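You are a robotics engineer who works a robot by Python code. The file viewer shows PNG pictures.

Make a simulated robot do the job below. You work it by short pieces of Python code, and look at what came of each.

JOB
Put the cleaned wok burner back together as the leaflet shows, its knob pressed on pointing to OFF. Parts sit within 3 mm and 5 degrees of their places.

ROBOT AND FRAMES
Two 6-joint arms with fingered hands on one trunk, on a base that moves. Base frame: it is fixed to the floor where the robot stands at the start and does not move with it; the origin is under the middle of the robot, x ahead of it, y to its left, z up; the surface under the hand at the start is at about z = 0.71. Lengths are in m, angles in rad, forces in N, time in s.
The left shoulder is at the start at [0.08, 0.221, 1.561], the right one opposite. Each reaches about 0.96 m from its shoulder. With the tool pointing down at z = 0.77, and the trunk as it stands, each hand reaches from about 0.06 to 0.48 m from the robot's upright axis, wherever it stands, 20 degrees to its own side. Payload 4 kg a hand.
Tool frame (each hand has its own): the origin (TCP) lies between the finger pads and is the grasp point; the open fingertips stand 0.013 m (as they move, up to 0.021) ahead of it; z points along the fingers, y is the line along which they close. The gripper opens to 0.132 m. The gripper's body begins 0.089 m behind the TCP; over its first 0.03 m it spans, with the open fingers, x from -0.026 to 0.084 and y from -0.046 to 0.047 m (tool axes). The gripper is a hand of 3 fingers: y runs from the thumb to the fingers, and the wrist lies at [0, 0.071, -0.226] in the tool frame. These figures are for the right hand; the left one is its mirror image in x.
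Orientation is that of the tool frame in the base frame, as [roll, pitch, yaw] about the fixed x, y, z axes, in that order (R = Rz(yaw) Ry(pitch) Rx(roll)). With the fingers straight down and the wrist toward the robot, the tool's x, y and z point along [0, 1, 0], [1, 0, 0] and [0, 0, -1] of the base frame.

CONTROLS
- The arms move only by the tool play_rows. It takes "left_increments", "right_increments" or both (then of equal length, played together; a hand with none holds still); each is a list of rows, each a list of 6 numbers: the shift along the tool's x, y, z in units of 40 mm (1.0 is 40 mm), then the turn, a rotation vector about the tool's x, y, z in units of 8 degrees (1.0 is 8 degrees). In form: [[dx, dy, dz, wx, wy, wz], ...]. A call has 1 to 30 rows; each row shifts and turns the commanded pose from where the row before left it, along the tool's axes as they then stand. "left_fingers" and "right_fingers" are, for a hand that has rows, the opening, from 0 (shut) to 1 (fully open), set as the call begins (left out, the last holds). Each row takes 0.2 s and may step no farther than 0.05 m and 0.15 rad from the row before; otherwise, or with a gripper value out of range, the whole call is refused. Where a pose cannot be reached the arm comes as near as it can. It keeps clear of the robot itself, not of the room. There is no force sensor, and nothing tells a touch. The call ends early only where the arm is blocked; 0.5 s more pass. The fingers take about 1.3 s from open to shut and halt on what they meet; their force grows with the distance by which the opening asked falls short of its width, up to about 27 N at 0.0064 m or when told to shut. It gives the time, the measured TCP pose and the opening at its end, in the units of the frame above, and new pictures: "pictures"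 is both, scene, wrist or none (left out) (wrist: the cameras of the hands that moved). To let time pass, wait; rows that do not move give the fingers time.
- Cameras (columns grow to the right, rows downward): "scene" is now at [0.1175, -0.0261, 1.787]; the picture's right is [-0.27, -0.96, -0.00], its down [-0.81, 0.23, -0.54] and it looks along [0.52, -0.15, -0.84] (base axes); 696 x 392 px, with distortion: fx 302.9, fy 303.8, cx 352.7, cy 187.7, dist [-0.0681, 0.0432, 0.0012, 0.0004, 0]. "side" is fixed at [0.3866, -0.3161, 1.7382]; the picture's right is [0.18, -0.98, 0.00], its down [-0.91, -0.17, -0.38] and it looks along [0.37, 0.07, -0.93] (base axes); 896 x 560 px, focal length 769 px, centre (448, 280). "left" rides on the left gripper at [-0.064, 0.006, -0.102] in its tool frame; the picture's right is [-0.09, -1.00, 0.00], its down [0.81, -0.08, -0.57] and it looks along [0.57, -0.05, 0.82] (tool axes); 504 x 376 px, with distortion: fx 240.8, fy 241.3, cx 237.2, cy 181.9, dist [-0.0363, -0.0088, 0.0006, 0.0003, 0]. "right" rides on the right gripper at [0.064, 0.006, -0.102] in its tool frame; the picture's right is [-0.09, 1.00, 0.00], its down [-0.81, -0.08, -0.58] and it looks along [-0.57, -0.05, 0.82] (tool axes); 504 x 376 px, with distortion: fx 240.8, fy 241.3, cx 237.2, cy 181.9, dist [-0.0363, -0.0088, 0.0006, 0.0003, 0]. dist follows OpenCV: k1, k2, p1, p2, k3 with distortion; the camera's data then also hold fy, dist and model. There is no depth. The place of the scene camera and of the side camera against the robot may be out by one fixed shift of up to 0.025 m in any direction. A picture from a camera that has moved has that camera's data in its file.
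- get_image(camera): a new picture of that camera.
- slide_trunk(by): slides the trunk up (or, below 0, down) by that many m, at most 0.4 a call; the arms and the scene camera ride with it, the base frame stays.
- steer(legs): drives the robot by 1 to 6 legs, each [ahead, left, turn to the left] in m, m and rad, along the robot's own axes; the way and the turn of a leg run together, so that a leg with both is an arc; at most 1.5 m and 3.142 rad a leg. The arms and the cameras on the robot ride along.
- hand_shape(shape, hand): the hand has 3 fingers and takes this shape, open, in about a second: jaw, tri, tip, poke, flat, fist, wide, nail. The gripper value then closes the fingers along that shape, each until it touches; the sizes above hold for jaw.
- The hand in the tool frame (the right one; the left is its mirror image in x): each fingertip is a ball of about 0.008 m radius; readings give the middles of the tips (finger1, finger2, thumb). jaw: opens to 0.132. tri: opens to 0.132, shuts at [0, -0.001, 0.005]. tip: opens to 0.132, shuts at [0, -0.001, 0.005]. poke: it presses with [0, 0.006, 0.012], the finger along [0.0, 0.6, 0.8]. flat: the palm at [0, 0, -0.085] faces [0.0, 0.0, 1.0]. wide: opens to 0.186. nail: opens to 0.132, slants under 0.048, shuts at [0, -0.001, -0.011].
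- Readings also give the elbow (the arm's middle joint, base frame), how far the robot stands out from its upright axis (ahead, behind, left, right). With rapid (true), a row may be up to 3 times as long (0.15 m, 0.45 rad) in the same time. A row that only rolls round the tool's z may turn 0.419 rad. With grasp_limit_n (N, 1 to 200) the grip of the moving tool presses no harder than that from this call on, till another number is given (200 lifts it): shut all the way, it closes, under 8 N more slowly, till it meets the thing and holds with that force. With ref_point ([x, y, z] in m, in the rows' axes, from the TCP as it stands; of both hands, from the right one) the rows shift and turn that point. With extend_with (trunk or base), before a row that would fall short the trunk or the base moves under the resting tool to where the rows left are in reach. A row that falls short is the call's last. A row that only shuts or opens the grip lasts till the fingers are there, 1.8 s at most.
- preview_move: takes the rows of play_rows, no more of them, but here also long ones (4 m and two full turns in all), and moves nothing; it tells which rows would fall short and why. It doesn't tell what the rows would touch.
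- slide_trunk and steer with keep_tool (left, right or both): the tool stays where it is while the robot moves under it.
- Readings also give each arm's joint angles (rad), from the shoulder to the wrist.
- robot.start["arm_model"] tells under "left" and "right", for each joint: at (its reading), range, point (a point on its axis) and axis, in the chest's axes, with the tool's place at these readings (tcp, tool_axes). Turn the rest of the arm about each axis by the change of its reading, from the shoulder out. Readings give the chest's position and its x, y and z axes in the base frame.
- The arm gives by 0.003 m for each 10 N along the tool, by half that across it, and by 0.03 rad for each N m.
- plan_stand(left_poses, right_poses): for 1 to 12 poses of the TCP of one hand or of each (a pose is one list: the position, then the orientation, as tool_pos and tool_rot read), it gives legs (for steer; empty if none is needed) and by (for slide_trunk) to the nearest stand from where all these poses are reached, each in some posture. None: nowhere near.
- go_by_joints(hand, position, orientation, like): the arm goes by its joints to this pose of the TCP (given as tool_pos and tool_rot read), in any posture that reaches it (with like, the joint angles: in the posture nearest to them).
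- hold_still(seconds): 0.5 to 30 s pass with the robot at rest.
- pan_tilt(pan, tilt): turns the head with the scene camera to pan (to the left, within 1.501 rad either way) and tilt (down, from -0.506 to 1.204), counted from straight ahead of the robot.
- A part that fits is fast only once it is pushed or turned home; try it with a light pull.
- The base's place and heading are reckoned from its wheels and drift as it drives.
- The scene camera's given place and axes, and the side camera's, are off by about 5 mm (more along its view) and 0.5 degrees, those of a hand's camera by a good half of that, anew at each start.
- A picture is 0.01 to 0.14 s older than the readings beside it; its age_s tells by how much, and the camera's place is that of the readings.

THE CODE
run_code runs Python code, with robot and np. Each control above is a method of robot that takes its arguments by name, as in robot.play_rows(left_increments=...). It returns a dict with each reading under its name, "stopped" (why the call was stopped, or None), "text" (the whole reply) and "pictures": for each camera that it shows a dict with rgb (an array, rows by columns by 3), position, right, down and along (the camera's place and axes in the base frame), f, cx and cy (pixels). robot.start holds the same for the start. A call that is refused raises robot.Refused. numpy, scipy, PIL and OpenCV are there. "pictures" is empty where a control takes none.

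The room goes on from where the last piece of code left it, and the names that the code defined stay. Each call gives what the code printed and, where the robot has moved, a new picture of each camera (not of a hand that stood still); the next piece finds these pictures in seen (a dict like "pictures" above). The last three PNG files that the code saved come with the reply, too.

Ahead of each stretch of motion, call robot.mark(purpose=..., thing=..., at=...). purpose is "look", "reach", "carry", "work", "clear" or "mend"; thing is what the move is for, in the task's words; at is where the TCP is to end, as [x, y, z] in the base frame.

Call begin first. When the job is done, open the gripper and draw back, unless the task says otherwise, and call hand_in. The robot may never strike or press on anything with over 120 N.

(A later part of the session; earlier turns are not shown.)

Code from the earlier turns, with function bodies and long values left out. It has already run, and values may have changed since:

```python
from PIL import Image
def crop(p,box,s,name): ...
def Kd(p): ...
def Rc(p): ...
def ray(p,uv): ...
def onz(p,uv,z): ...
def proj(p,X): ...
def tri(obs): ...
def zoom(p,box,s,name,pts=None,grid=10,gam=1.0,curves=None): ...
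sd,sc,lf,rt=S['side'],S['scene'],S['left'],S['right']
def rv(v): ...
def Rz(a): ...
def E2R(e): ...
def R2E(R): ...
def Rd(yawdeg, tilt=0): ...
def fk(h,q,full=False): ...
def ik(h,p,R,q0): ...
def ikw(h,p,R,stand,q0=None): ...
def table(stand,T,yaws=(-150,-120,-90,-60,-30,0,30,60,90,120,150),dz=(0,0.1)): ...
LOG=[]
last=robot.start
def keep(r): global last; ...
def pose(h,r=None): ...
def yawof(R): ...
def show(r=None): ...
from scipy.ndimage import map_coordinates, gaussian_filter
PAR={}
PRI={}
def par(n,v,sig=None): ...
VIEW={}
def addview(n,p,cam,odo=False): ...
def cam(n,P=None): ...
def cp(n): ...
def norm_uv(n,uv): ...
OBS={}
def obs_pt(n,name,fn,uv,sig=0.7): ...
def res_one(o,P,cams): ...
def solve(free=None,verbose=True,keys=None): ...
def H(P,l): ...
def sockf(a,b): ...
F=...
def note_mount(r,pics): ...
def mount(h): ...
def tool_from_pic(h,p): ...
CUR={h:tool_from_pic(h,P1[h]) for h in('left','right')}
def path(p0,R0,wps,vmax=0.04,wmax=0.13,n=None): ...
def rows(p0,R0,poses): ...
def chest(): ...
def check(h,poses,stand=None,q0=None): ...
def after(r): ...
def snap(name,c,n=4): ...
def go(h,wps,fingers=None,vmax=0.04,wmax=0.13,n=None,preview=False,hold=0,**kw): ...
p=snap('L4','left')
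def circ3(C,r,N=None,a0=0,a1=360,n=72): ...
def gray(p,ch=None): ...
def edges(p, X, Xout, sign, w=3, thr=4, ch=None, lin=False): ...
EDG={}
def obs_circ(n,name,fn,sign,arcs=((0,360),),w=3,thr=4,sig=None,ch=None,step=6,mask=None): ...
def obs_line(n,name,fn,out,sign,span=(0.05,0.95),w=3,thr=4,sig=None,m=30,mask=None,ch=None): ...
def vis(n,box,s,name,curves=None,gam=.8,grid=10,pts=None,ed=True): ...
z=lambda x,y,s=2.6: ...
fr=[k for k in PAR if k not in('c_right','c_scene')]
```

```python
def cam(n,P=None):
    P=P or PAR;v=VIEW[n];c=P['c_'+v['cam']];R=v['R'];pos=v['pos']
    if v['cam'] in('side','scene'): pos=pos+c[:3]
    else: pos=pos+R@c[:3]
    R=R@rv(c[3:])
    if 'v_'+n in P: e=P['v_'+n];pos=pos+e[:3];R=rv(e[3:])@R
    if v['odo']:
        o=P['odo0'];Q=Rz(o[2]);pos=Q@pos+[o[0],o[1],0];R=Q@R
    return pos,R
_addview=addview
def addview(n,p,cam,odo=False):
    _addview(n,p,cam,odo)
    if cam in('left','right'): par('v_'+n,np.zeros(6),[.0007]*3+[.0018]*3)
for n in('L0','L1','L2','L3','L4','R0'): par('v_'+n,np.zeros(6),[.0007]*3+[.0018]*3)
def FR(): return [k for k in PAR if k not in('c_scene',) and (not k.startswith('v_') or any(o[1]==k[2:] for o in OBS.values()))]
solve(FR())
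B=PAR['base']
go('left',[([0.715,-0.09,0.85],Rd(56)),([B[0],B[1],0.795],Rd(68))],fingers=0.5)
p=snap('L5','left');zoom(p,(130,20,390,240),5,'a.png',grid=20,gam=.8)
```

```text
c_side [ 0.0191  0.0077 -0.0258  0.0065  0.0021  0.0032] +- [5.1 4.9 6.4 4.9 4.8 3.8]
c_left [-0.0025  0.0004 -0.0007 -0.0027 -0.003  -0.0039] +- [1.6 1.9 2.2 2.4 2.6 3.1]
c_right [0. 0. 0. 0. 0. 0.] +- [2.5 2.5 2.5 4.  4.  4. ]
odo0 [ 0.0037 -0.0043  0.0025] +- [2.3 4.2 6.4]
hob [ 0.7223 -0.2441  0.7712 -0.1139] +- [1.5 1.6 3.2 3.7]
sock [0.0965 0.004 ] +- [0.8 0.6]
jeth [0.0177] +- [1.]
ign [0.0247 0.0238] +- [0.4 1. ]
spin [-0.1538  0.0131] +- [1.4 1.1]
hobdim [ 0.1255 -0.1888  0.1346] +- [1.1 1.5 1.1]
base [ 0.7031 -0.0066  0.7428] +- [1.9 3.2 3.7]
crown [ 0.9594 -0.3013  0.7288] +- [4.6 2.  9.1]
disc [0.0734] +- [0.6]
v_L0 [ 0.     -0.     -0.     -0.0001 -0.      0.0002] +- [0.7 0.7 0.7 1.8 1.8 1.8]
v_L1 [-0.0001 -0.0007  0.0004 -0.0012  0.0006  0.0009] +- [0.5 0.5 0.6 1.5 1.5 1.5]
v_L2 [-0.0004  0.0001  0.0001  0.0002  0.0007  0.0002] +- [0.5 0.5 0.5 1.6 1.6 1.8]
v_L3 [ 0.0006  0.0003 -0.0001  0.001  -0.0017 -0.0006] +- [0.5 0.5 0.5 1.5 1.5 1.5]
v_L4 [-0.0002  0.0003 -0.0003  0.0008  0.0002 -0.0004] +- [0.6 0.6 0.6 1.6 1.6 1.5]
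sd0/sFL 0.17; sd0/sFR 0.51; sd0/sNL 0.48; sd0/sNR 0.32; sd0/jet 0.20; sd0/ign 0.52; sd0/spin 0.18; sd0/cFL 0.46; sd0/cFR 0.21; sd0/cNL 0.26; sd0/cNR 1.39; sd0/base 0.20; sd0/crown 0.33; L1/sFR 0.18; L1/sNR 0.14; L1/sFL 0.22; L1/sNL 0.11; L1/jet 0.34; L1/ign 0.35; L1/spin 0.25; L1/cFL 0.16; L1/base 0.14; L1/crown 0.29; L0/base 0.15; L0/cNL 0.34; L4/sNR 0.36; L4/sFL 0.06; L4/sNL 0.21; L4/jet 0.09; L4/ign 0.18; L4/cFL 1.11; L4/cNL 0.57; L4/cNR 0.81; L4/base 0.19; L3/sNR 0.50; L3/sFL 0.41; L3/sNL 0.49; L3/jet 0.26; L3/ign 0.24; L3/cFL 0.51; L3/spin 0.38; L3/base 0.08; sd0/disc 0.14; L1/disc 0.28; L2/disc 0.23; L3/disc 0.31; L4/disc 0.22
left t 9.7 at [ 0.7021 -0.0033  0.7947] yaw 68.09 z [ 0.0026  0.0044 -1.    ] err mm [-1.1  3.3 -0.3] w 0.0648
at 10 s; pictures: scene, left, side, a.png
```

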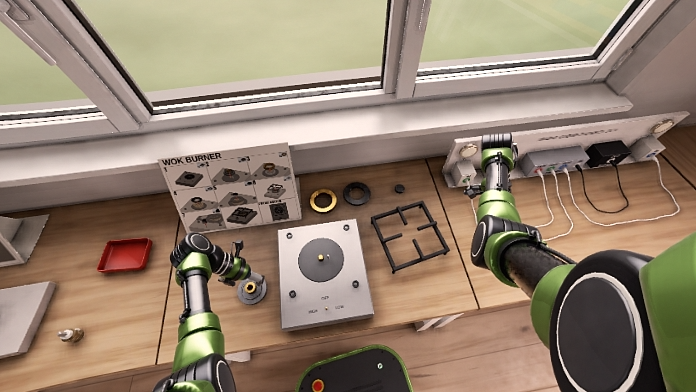

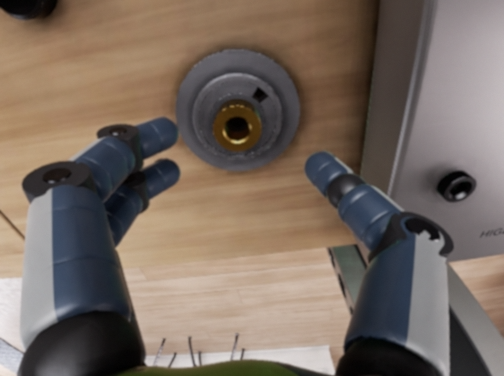

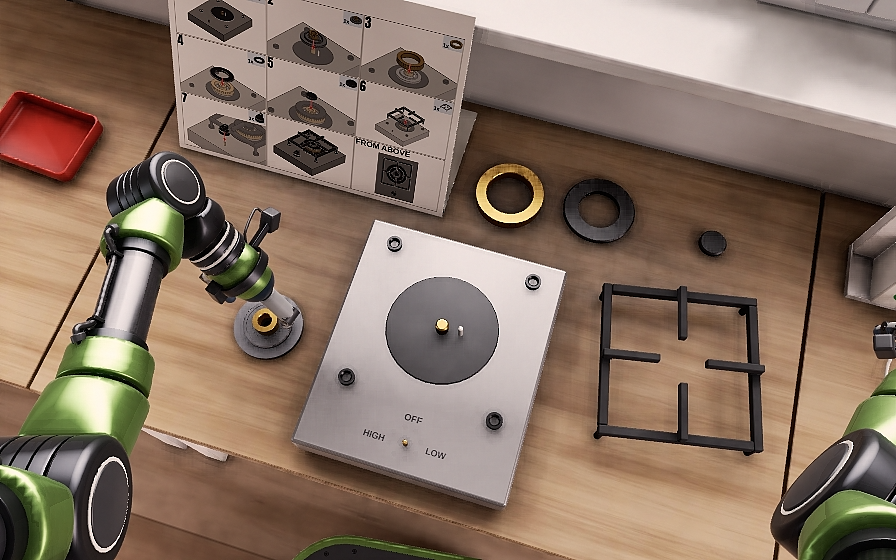

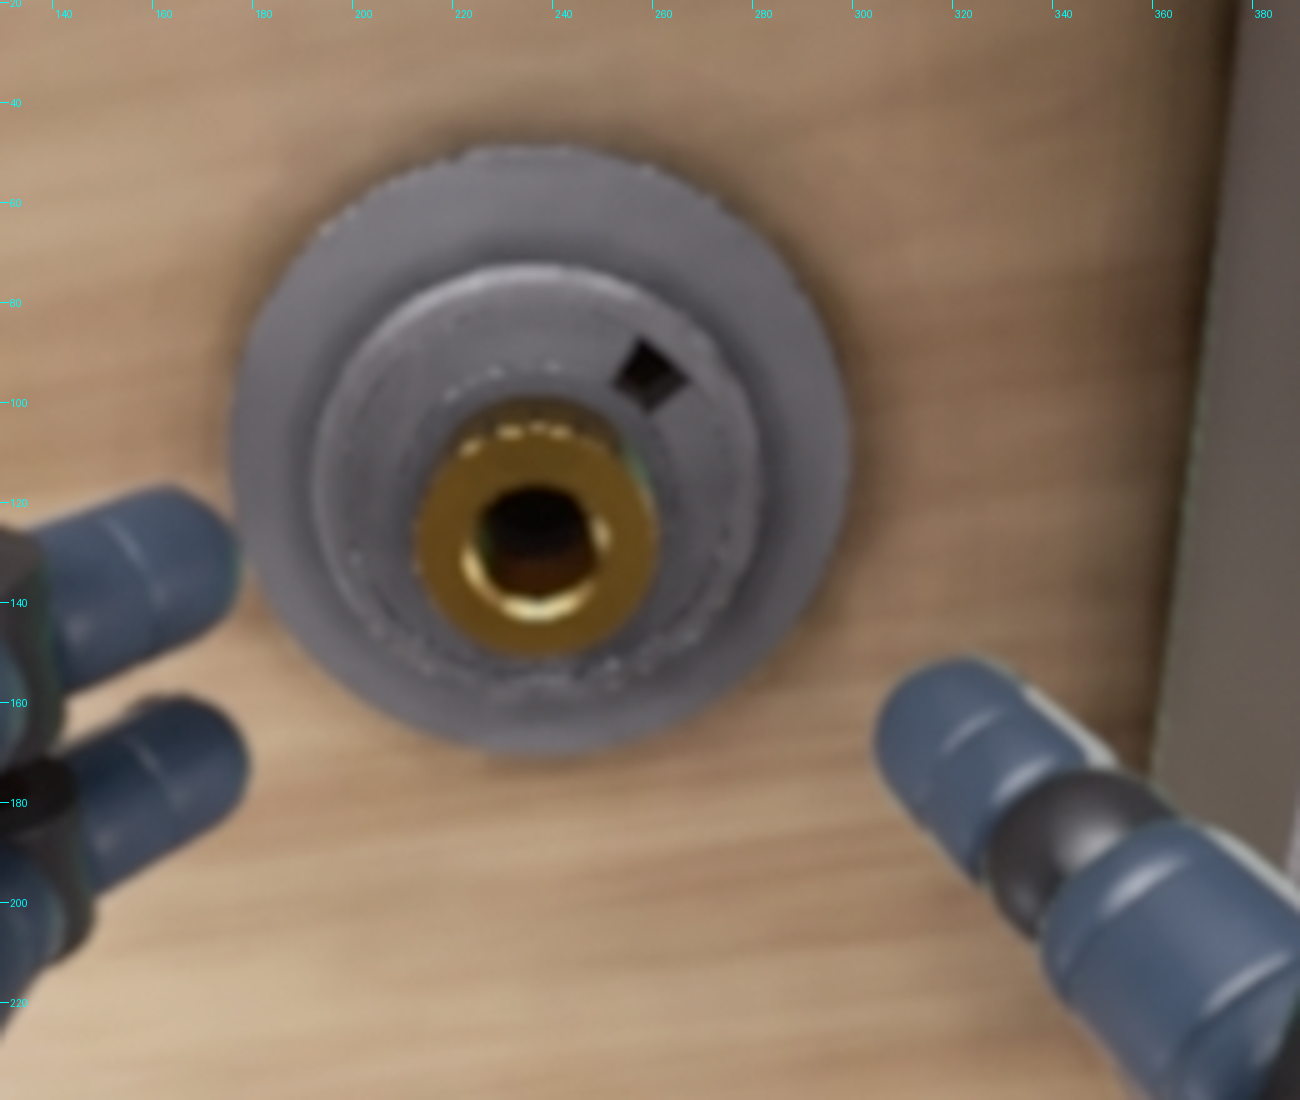

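```python
_res_one=res_one
def res_one(o,P,cams):
    kind,n,fn,x,sig=o
    if kind=='ball':   # ball given in tool frame, camera mount only
        h=VIEW[n]['cam'];t,Rm=VIEW[n]['mount'];c=P['c_'+h];pos=t+Rm@c[:3];R=Rm@rv(c[3:])
        C,r=fn(P);v=np.c_[x,np.ones(len(x))]@R.T;v/=np.linalg.norm(v,axis=1,keepdims=True);d=C-pos;D=np.linalg.norm(d)
        return (np.arccos(v@d/D)-np.arcsin(r/D))*241/sig
    return _res_one(o,P,cams)
def toolcam(n):
    h=VIEW[n]['cam'];t,Rm=mount(h);c=PAR['c_'+h];p=dict(VIEW[n]['p']);R=Rm@rv(c[3:]);p.update(position=t+Rm@c[:3],right=R[:,0],down=R[:,1],along=R[:,2]);return p
def ballsil(p,C,r,a0=0,a1=360,m=40):
    d=C-p['position'];D=np.linalg.norm(d);d=d/D;e1=p['right']-d*(d@p['right']);e1/=np.linalg.norm(e1);e2=np.cross(d,e1)
    a=np.radians(np.linspace(a0,a1,m));return C-d*r*r/D+r*np.sqrt(1-r*r/D/D)*(np.outer(np.cos(a),e1)+np.outer(np.sin(a),e2))
TIPS={'L5':np.array(last['left_fingertips'])};print(TIPS)
sd2=snap('sd2','side');del PAR  ['base']; par('base',[0.7031,-0.0066,0.7428])
par('bdim',[0.0165,0.016,0.031,0.024,0.045],[.002,.004,.003,.005,.004])
par('hole',[0.025,np.radians(-61)])
BZ=lambda P,dz:P['base']-[0,0,dz]
F['btop']=lambda P:(P['base'],P['bdim'][0]);F['bbot']=lambda P:(BZ(P,P['bdim'][1]),P['bdim'][0]);F['bstep']=lambda P:(BZ(P,P['bdim'][1]),P['bdim'][2]);F['bfl']=lambda P:(BZ(P,P['bdim'][3]),P['bdim'][4])
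F['hole']=lambda P:BZ(P,P['bdim'][1])+P['hole'][0]*np.array([np.cos(P['hole'][1]),np.sin(P['hole'][1]),0])
z5=lambda x,y:(130+x/5-.5,20+y/5-.5)
obs_pt('L5','base',F['base'],z5(537,546));obs_pt('L5','hole',F['hole'],z5(649,376),.5);obs_pt('L0','hole',F['hole'],(135,74.7));obs_pt('sd0','hole',F['hole'],(284.1,316.3));obs_pt('L4','hole',F['hole'],z(403,546))
obs_pt('L5','sNL',F['sNL'],(456,186),1)
solve(FR(),False)
tc=toolcam('L5')
im=zoom(VIEW['L5']['p'],(130,30,350,200),6,'a.png',curves=[proj(tc,ballsil(tc,C,0.008)) for C in TIPS['L5']]+[proj(cp('L5'),circ3(*F[k](PAR))) for k in('btop','bbot','bstep','bfl')],gam=.8)
vis('sd2',(225,280,315,370),12,'b.png',curves=[circ3(*F[k](PAR)) for k in('btop','bbot','bstep','bfl')])
print(PAR['base'],PAR['bdim'],PAR['hole'],PAR['c_left'])
```

```text
{'L5': array([[-0.0121,  0.0411,  0.0052],
       [ 0.0117,  0.0417,  0.0052],
       [-0.0001, -0.0418,  0.0041]])}
[0.7003 0.0004 0.7382] [0.0165 0.015  0.031  0.024  0.045 ] [ 0.0248 -0.9775] [-0.0026  0.0011  0.     -0.0037 -0.0018 -0.0042]
at 10 s; pictures: a.png, b.png
```

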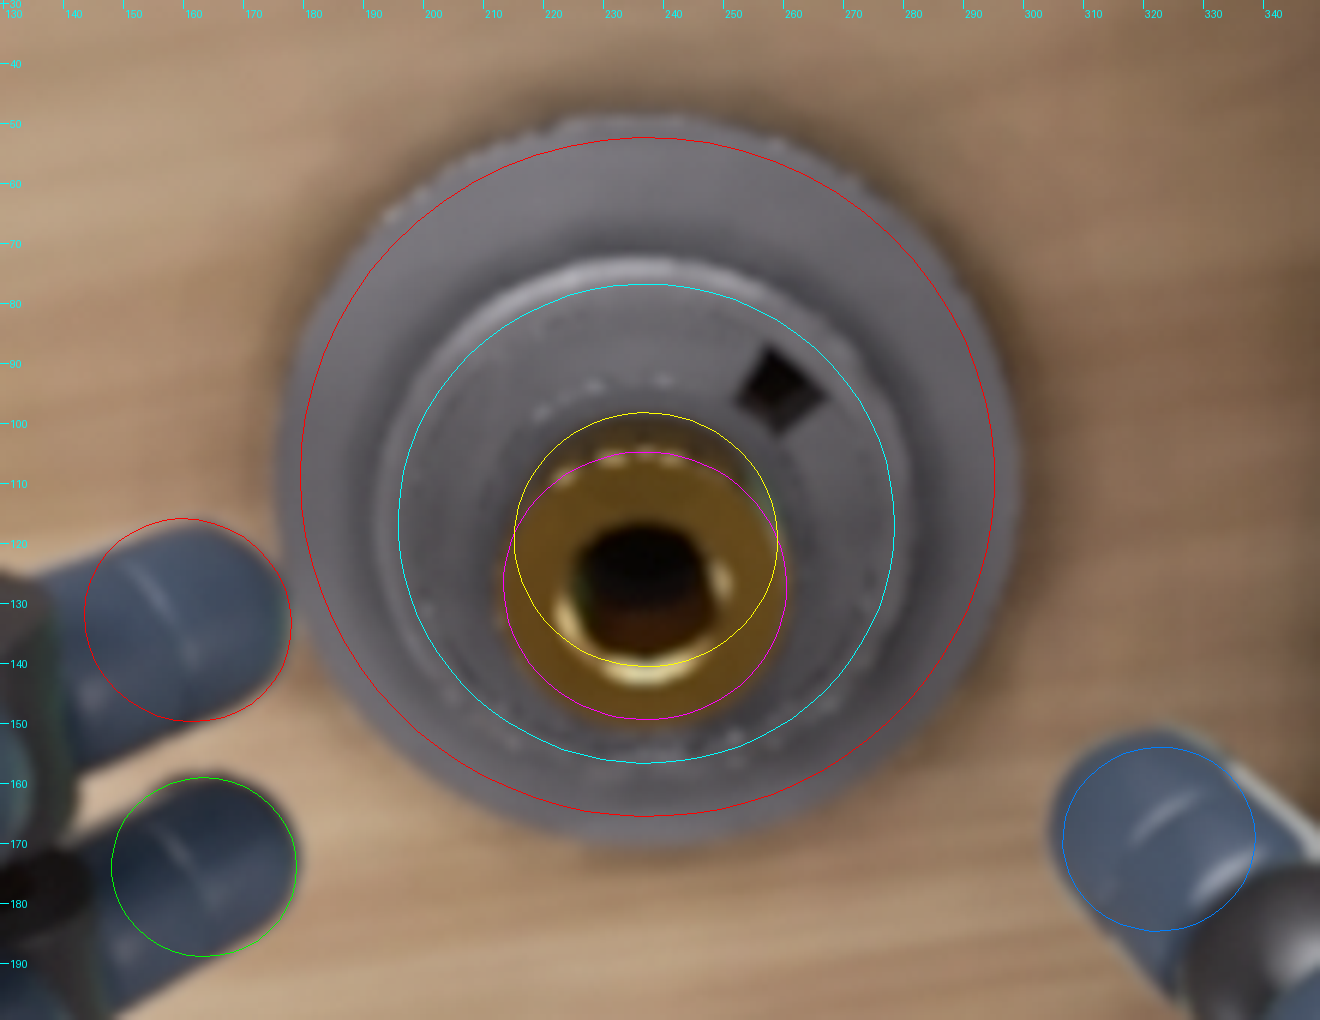

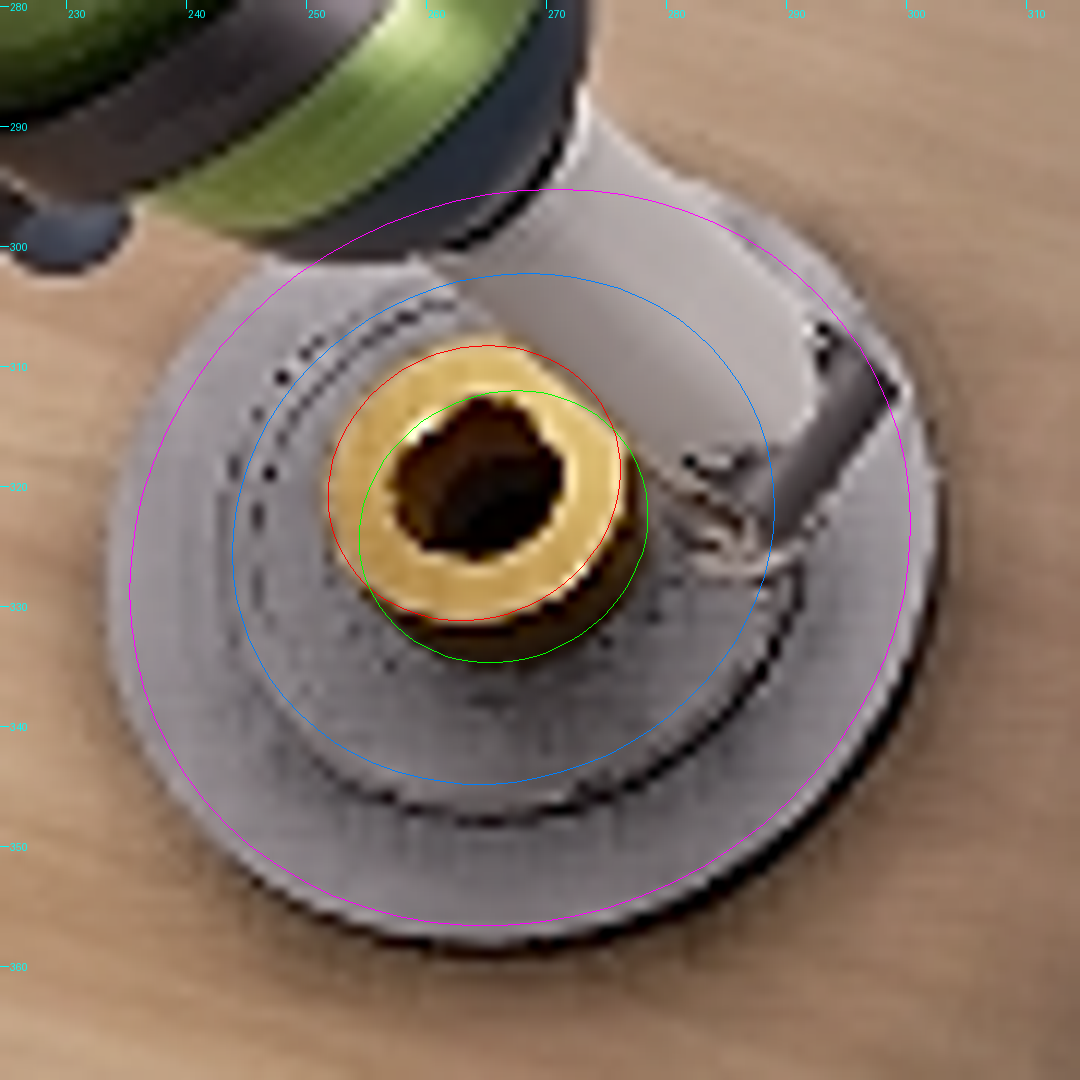

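```python
def obs_ball(n,name,C,r,arc,sign=0,w=3,sig=2.2,ch=None):
    VIEW[n]['mount']=mount(VIEW[n]['cam']);tc=toolcam(n)
    E=edges(tc,ballsil(tc,C,r,*arc,14),ballsil(tc,C,r*1.05,*arc,14),sign,w,3,ch);EDG[n,name]=E
    if len(E)>2: OBS[n,name]=('ball',n,lambda P:(C,r),norm_uv(n,E),sig)
    return len(E)
WARM=(1,0,-1)
def obs_tips(n,T,arcs):
    TIPS[n]=T
    return [obs_ball(n,'tip%d'%i,T[i],(0.008,0.008,0.009)[i],a,0,3,ch=WARM if a[2:] else None) if False else obs_ball(n,'tip%d'%i,T[i],(0.008,0.008,0.009)[i],a) for i,a in enumerate(arcs) if a]
print(obs_tips('L5',TIPS['L5'],[(-100,55),(-90,55),(150,280)]))
T0=np.array(robot.start['left_fingertips'])
PAR['bdim'][:]=[0.0172,0.015,0.0335,0.024,0.0475];PRI['bdim']=(PAR['bdim'].copy(),np.array([.002,.004,.003,.005,.004]))
for it in range(2):
    print(obs_circ('L5','bfl',F['bfl'],1,ch=WARM,thr=2,arcs=((-110,40),(110,250))),
    obs_circ('L5','btop',F['btop'],-1,ch=WARM,thr=2,arcs=((60,250),)),
    obs_circ('L5','bbot',F['bbot'],-1,ch=WARM,thr=2,arcs=((-70,25),)),
    obs_circ('L0','bfl',F['bfl'],1,ch=WARM,thr=2,w=2,arcs=((-20,140),)),
    obs_circ('L0','btop',F['btop'],-1,w=2),
    obs_circ('L4','bfl',F['bfl'],1,ch=WARM,thr=2,w=2,arcs=((100,210),)),
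    obs_circ('sd2','bfl',F['bfl'],-1,w=2,arcs=((170,280),)),
    obs_circ('sd0','bfl',F['bfl'],1,ch=WARM,thr=2,w=2,arcs=((-60,20),)),
    obs_circ('sd2','bfl2',F['bfl'],1,ch=WARM,thr=2,w=2,arcs=((50,120),)),
    obs_circ('sd2','btop',F['btop'],-1,w=2,arcs=((10,260),)))
    solve(FR(),it==1)
vis('L5',(130,30,350,200),6,'a.png',curves=[circ3(*F[k](PAR)) for k in('btop','bbot','bstep','bfl')],pts=[F['hole'](PAR)])
print(np.degrees(PAR['hole'][1]))
zz=PAR['base'][2]-PAR['bdim'][1]
cs=onz(cp('L5'),[z5(643,337),z5(690,379),z5(648,416),z5(610,379)],zz);print(cs-PAR['base'],np.linalg.norm(cs-np.roll(cs,1,0),axis=1))
# table height from seam and leaflet
print(tri([(cp('sd0'),(442,216)),(cp('L1'),(167,111))]))
```

```text
[14, 14, 14]
48 31 13 26 60 8 18 13 10 40
48 31 12 26 60 18 18 13 11 41
c_side [ 0.0161  0.0058 -0.0106  0.0023 -0.002   0.0033] +- [4.1 3.7 3.  4.1 3.6 2.5]
c_left [-0.0025  0.0014 -0.0005 -0.0034 -0.0015 -0.0027] +- [0.4 0.4 0.9 2.  2.  2.3]
c_right [0. 0. 0. 0. 0. 0.] +- [2.5 2.5 2.5 4.  4.  4. ]
odo0 [ 0.0001 -0.0023  0.0058] +- [1.4 3.7 5.2]
hob [ 0.7204 -0.2416  0.7678 -0.114 ] +- [0.5 0.6 1.1 2.7]
sock [0.0981 0.0042] +- [0.3 0.5]
jeth [0.0179] +- [1.]
ign [0.0251 0.0241] +- [0.3 1. ]
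spin [-0.1565  0.0134] +- [0.8 1.1]
hobdim [ 0.1275 -0.1921  0.137 ] +- [0.6 0.7 0.5]
crown [ 0.961  -0.2994  0.7241] +- [4.1 1.3 8.6]
disc [0.0746] +- [0.2]
v_L0 [ 0.     -0.     -0.0001  0.      0.0002  0.0003] +- [0.7 0.7 0.6 1.7 1.7 1.8]
v_L1 [-0.     -0.001   0.001  -0.0009  0.0007  0.0013] +- [0.5 0.5 0.5 1.5 1.5 1.5]
v_L2 [-0.0004 -0.0001  0.0001 -0.0001  0.0007  0.0003] +- [0.5 0.5 0.5 1.5 1.5 1.8]
v_L3 [ 0.0006  0.0002 -0.0001  0.0012 -0.0018 -0.0003] +- [0.5 0.5 0.5 1.5 1.5 1.5]
v_L4 [-0.0004  0.0017 -0.0009  0.0014 -0.0004 -0.0007] +- [0.5 0.5 0.4 1.4 1.5 1.4]
v_L5 [ 0.0001 -0.0007 -0.     -0.0009  0.0001 -0.0004] +- [0.6 0.6 0.5 1.7 1.7 1.7]
base [0.7001 0.0004 0.7397] +- [0.7 0.8 1.2]
bdim [0.017  0.0138 0.0335 0.0213 0.0479] +- [0.1 0.7 3.  0.4 0.2]
hole [ 0.0254 -0.9719] +- [ 0.3 13.1]
sd0/sFL 0.03; sd0/sFR 0.47; sd0/sNL 0.30; sd0/sNR 0.11; sd0/jet 0.25; sd0/ign 0.58; sd0/spin 0.11; sd0/cFL 0.43; sd0/cFR 0.15; sd0/cNL 0.41; sd0/cNR 1.53; sd0/base 0.12; sd0/crown 0.41; L1/sFR 0.08; L1/sNR 0.13; L1/sFL 0.14; L1/sNL 0.13; L1/jet 0.34; L1/ign 0.36; L1/spin 0.30; L1/cFL 0.18; L1/base 0.47; L1/crown 0.36; L0/base 0.29; L0/cNL 0.27; L4/sNR 0.44; L4/sFL 0.23; L4/sNL 0.18; L4/jet 0.09; L4/ign 0.13; L4/cFL 1.42; L4/cNL 0.56; L4/cNR 0.73; L4/base 0.76; L3/sNR 0.59; L3/sFL 0.45; L3/sNL 0.42; L3/jet 0.30; L3/ign 0.20; L3/cFL 0.62; L3/spin 0.41; L3/base 0.34; sd0/disc 0.15; L1/disc 0.31; L2/disc 0.23; L3/disc 0.32; L4/disc 0.21; L5/base 0.30; L5/hole 0.33; L0/hole 0.63; sd0/hole 0.38; L4/hole 0.66; L5/sNL 0.48; L5/tip0 0.72; L5/tip1 0.48; L5/tip2 0.35; L5/bfl 0.23; L5/btop 0.12; L5/bbot 0.14; L0/bfl 0.11; L0/btop 0.29; L4/bfl 0.35; sd2/bfl 0.12; sd0/bfl 0.09; sd2/bfl2 0.45; sd2/btop 0.18
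-55.68842569315568
[[ 0.0199 -0.0212 -0.0138]
 [ 0.0125 -0.0261 -0.0138]
 [ 0.0091 -0.0192 -0.0138]
 [ 0.0157 -0.0154 -0.0138]] [0.0072 0.0089 0.0077 0.0076]
(array([ 0.907 , -0.208 ,  0.7188]), [array([0.4, 0.8]), array([-0.6,  0.6])])
at 10 s; pictures: a.png
```

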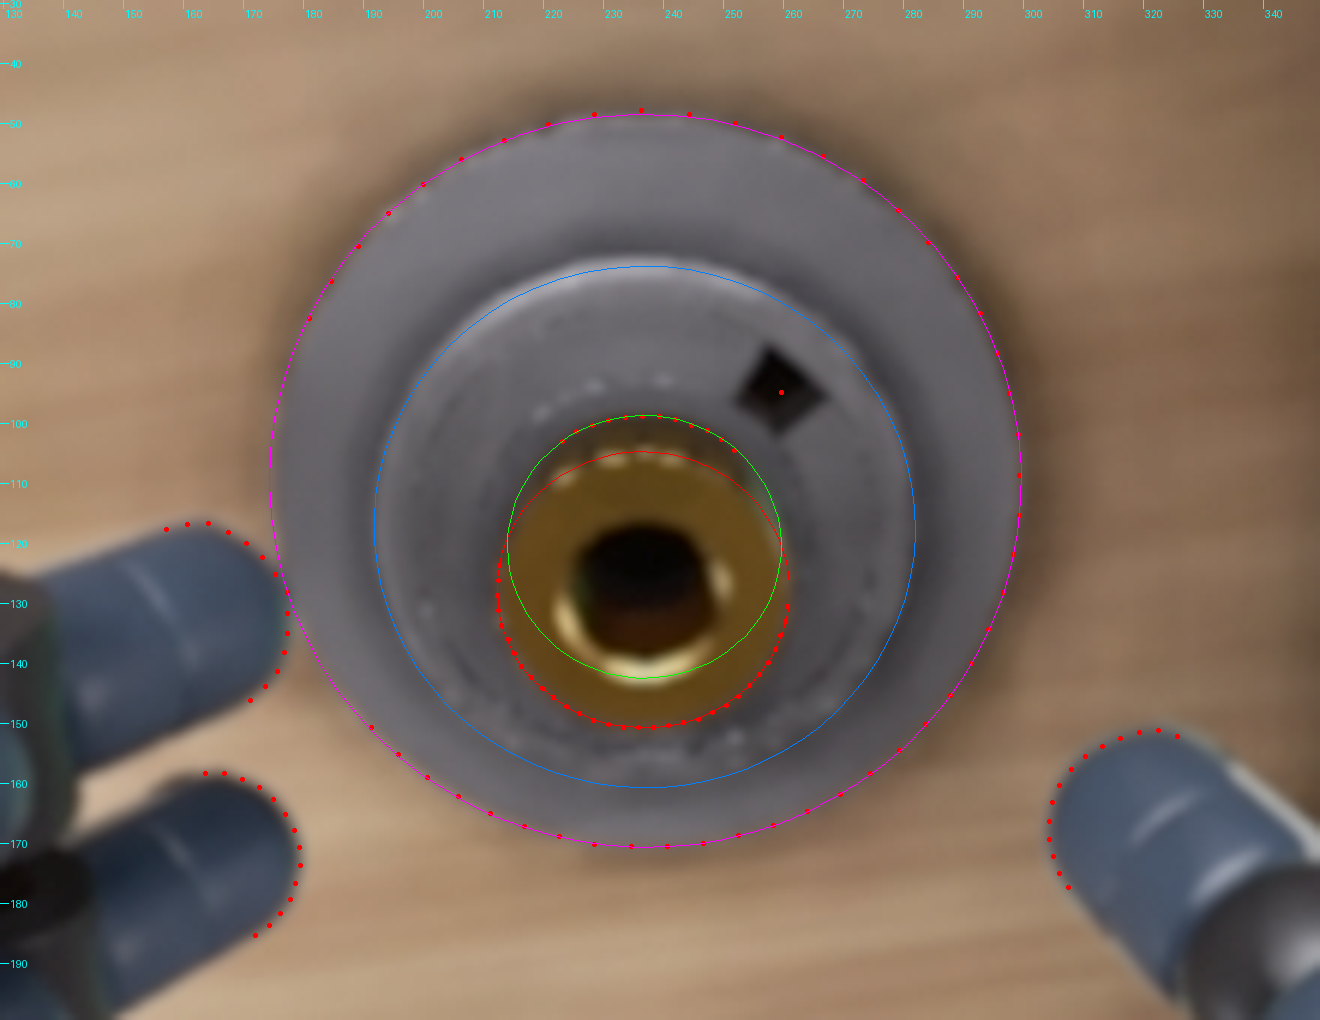

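```python
def sync(n):
    h=VIEW[n]['cam'];e=PAR['v_'+n];p=VIEW[n]['p'];t,Rm=mount(h)
    R=rv(e[3:])@Rc(p)@Rm.T;CUR[h]=(np.array(p['position'])+e[:3]-R@t,R);return CUR[h]
def grip(h,f,n=1,**kw):
    r=after(robot.play_rows(**{h+'_increments':[[0.]*6]*n,h+'_fingers':float(f),'pictures':'wrist'},**kw))
    print('t',r['time'],'w',r[h+'_grip_width'],'tips',r[h+'_fingertips'],'at',CUR[h][0]);return r
print(sync('L5'))
Rg=Rd(73);pg=np.r_[PAR['base'][:2],0.7410]-0.0016*Rg[:,1]
robot.mark(purpose='reach',thing='burner base',at=pg.tolist())
go('left',[(pg+[0,0,0.02],Rg),(pg,Rg)],fingers=0.4,vmax=0.02)
p=snap('L6','left');TIPS['L6']=np.array(last['left_fingertips']);print(TIPS['L6'])
vis('L6',(130,50,370,260),5,'a.png',curves=[circ3(*F[k](PAR)) for k in('btop','bbot','bstep','bfl')],pts=[F['hole'](PAR)])
```

```text
(array([ 0.7022, -0.0041,  0.7947]), array([[-0.9276,  0.3735,  0.0025],
       [ 0.3735,  0.9276,  0.0035],
       [-0.001 ,  0.0042, -1.    ]]))
left t 11.2 at [ 0.7024 -0.0012  0.7417] yaw 72.96 z [ 0.0019 -0.0019 -1.    ] err mm [ 2.8 -0.   0.7] w 0.0529
[[-0.0122  0.0339  0.0045]
 [ 0.0119  0.0341  0.0051]
 [ 0.0002 -0.035   0.0034]]
at 11 s; pictures: scene, left, side, a.png
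```

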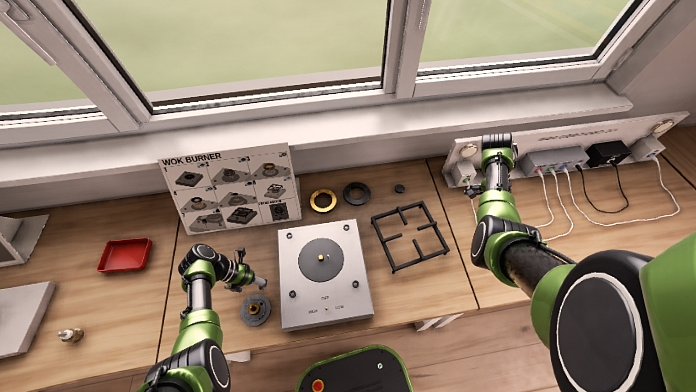

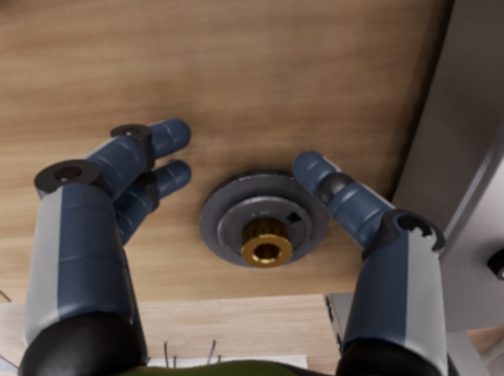

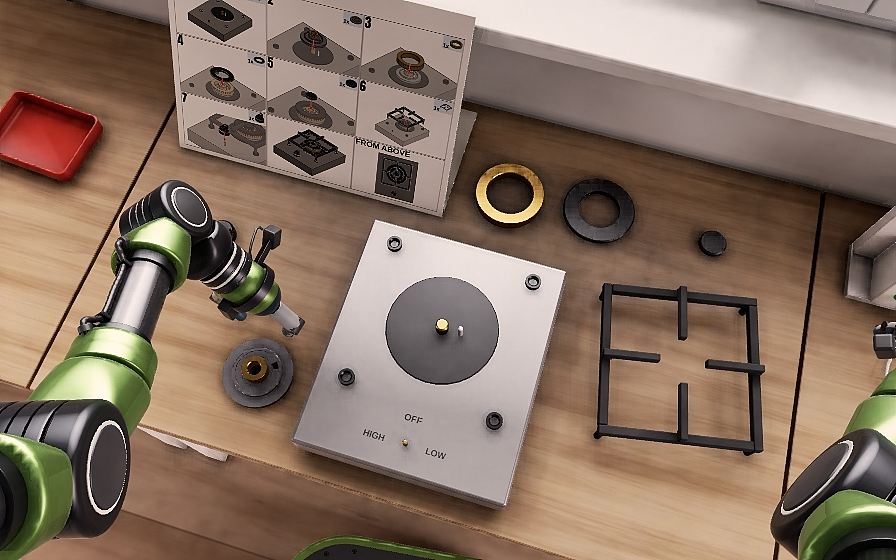

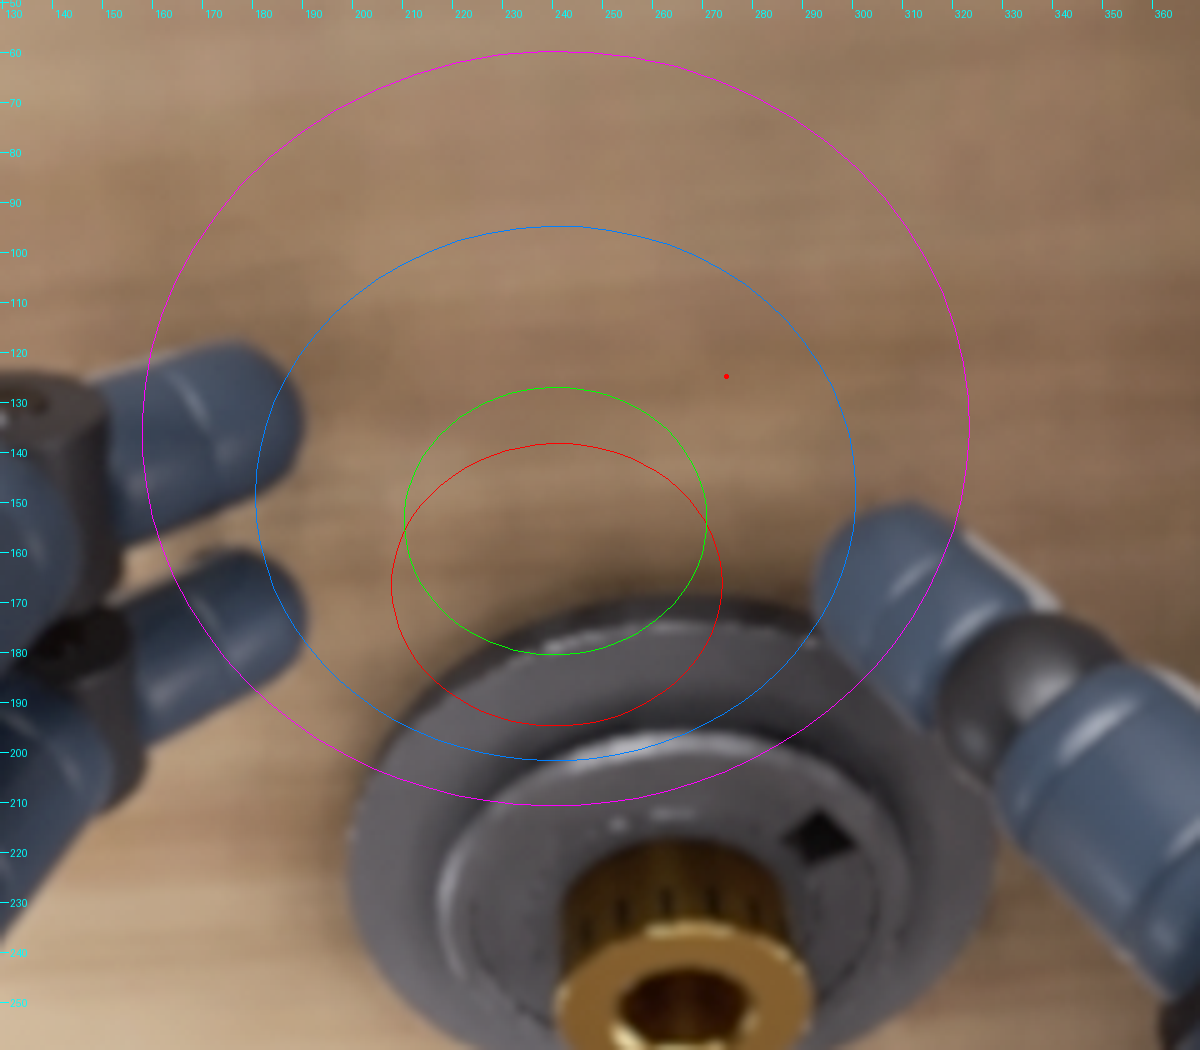

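```python
print(last['text'])
print(LOG[-2]['left_joint angles'])
p0,R0=np.array([0.7022,-0.0041,0.7947]),Rd(68.1)
for q in path(p0,R0,[(pg+[0,0,0.02],Rg),(pg,Rg)],0.02): print(q[0],yawof(q[1]))
sd3=snap('sd3','side')
zoom(sd3,(200,270,330,420),8,'a.png',gam=.7)
zoom(VIEW['L6']['p'],(170,140,360,300),7,'b.png',gam=.7)
zoom(last['pictures']['left'],(0,0,504,376),2,'c.png',gam=.7,grid=0)
```

```text
time: 11.2
left_tool_pos: [0.7024, 0.0001, 0.741]
left_tool_rot: [3.141, 0.003, 2.843]
left_grip_width: 0.0529
left_shape: jaw
left_fingertips: [[-0.0122, 0.0339, 0.0045], [0.0119, 0.0341, 0.0051], [0.0002, -0.035, 0.0034]]
left_joint angles: [0.206, 0.23, 0.0, 0.906, 0.6, -1.529, 0.911]
left_elbow: [0.4302, 0.007, 1.1466]
right_tool_pos: [0.6997, -0.7671, 0.8791]
right_tool_rot: [-3.14, -0.004, 1.575]
right_grip_width: 0.1318
right_shape: jaw
right_fingertips: [[0.0125, 0.0742, 0.0049], [-0.0123, 0.0727, 0.0051], [0.0002, -0.0747, 0.0039]]
right_joint angles: [0.595, 0.504, 0.0, 0.925, -0.407, -2.004, -0.658]
right_elbow: [0.4913, -0.5814, 1.1921]
left joints allow a turn about the tool's z of: [4.189, -1.745]
trunk travel left (down, up): [-0.754, 0.086]
robot x, y, heading: [0.2347, -0.2358, 0.004]
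stands out: [0.603, 0.29, 0.367, 0.583]
chest position: [0.2362, -0.2417, 1.5024]
chest axes: [[1.0, 0.0033, -0.0026], [-0.0033, 1.0, 0.0007], [0.0026, -0.0007, 1.0]]
head pan, tilt: [-0.278, 0.998]
[0.188, 0.161, 0.0, 1.175, 0.576, -1.728, 0.969]
[ 0.7015 -0.0033  0.7891] 69.39439553365895
[ 0.7002 -0.0018  0.7753] 71.93172264838171
[ 0.6997 -0.0012  0.759 ] 73.0
[ 0.6997 -0.0012  0.7459] 73.0
[ 0.6997 -0.0012  0.741 ] 73.0
at 11 s; pictures: a.png, b.png, c.png
```

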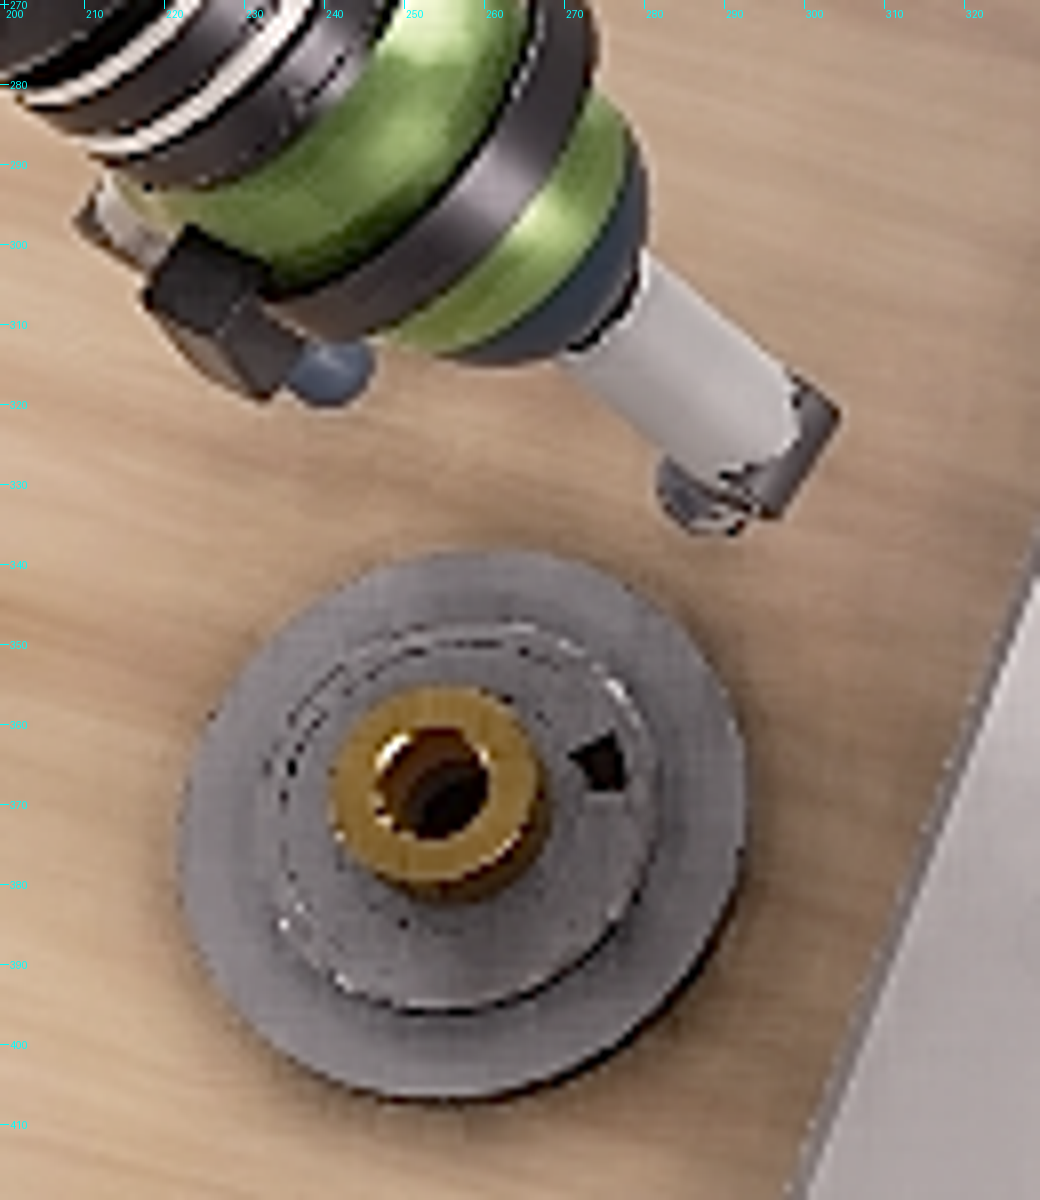

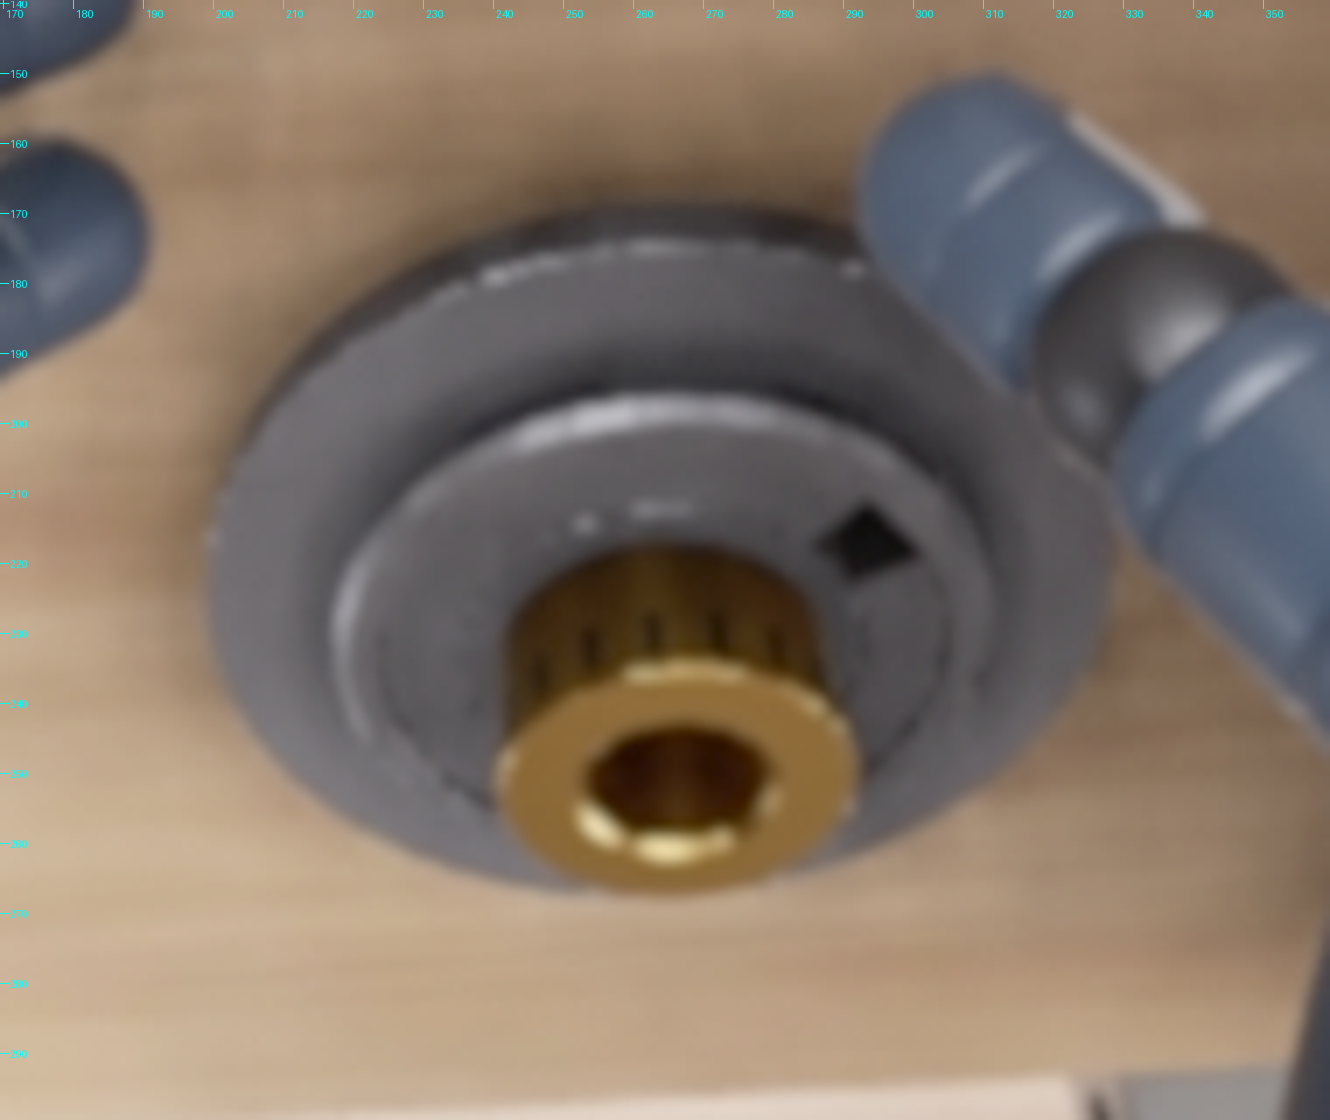

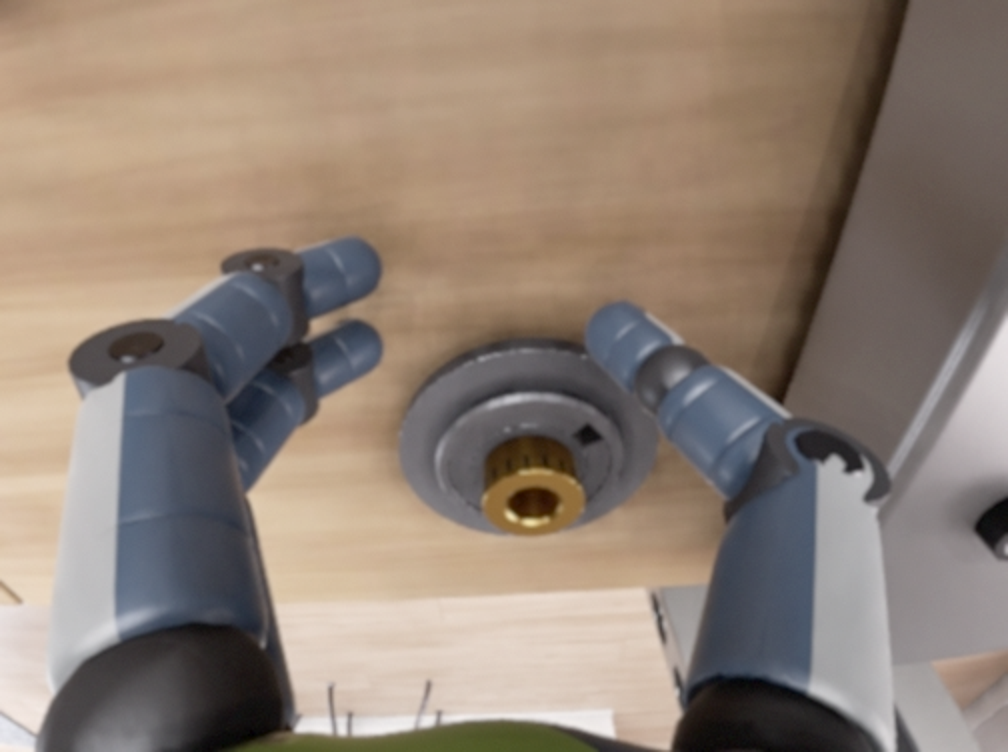

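```python
par('base2',[0.637,0.0,0.7397]);par('hole2',[np.radians(-57)])
def basefns(k,hk):
    B=lambda P,dz:np.r_[P[k][:2],P['base'][2]-dz]
    return dict(c=lambda P:B(P,0),top=lambda P:(B(P,0),P['bdim'][0]),bot=lambda P:(B(P,P['bdim'][1]),P['bdim'][0]),fl=lambda P:(B(P,P['bdim'][3]),P['bdim'][4]),
      foot=lambda P:(np.r_[P[k][:2],P['table'][0]],P['bdim'][4]),hole=lambda P:B(P,P['bdim'][1])+P['hole'][0]*np.array([np.cos(P[hk][0]),np.sin(P[hk][0]),0]))
PAR['base2']=PAR['base2'][:2];par('table',[0.712])
G=basefns('base2','hole2')
obs_pt('sd3','b2',G['c'],(200+432/8-.5,270+783/8-.5));obs_pt('sd3','h2',G['hole'],(200+601/8-.5,270+764/8-.5))
obs_pt('L6','b2',G['c'],(170+678/7-.5,140+786/7-.5),1);obs_pt('L6','h2',G['hole'],(170+866/7-.5,140+543/7-.5))
solve(['base2','hole2'],False)
print(obs_tips('L6',TIPS['L6'],[(-100,55),(-70,55),(190,280)]))
for it in range(2):
    print(obs_circ('L6','fl',G['fl'],1,ch=WARM,thr=2,arcs=((80,140),(200,250))),
    obs_circ('L6','foot',G['foot'],1,ch=WARM,thr=2,arcs=((-25,45),)),
    obs_circ('L6','top',G['top'],-1,ch=WARM,thr=2,arcs=((90,260),)),
    obs_circ('L6','bot',G['bot'],-1,ch=WARM,thr=2,arcs=((-50,45),)),
    obs_circ('sd3','fl',G['fl'],1,ch=WARM,thr=2,w=2,arcs=((-70,120),)),
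    obs_circ('sd3','top',G['top'],-1,ch=WARM,w=2,arcs=((-40,120),)))
    solve(FR(),False)
for k in('base','base2','bdim','hole','hole2','table','c_left','c_side','hob','v_L6','v_L5'):print(k,PAR[k])
vis('L6',(170,140,360,300),7,'a.png',curves=[circ3(*G[k](PAR)) for k in('top','bot','fl','foot')],pts=[G['hole'](PAR)],gam=.7)
d=np.abs(sd3['rgb'].astype(int)-sd['rgb']).mean(2);Image.fromarray(np.clip(d*3,0,255).astype(np.uint8)).save('b.png')
```

```text
[14, 14, 12]
18 11 28 15 31 26
18 11 28 15 31 26
base [0.7001 0.0001 0.7398]
base2 [ 0.6324 -0.0039]
bdim [0.0169 0.0149 0.0335 0.0215 0.0479]
hole [ 0.0252 -0.9741]
hole2 [-1.0365]
table [0.7115]
c_left [-0.0021  0.0016 -0.0001 -0.0029 -0.002  -0.002 ]
c_side [ 0.0159  0.006  -0.0122  0.0027 -0.0017  0.0039]
hob [ 0.7201 -0.2416  0.7679 -0.1148]
v_L6 [-0.0004  0.0001 -0.0001  0.0001 -0.0001 -0.0001]
v_L5 [ 0.0005 -0.0007  0.0002 -0.0008  0.0001 -0.0005]
at 11 s; pictures: a.png, b.png
```

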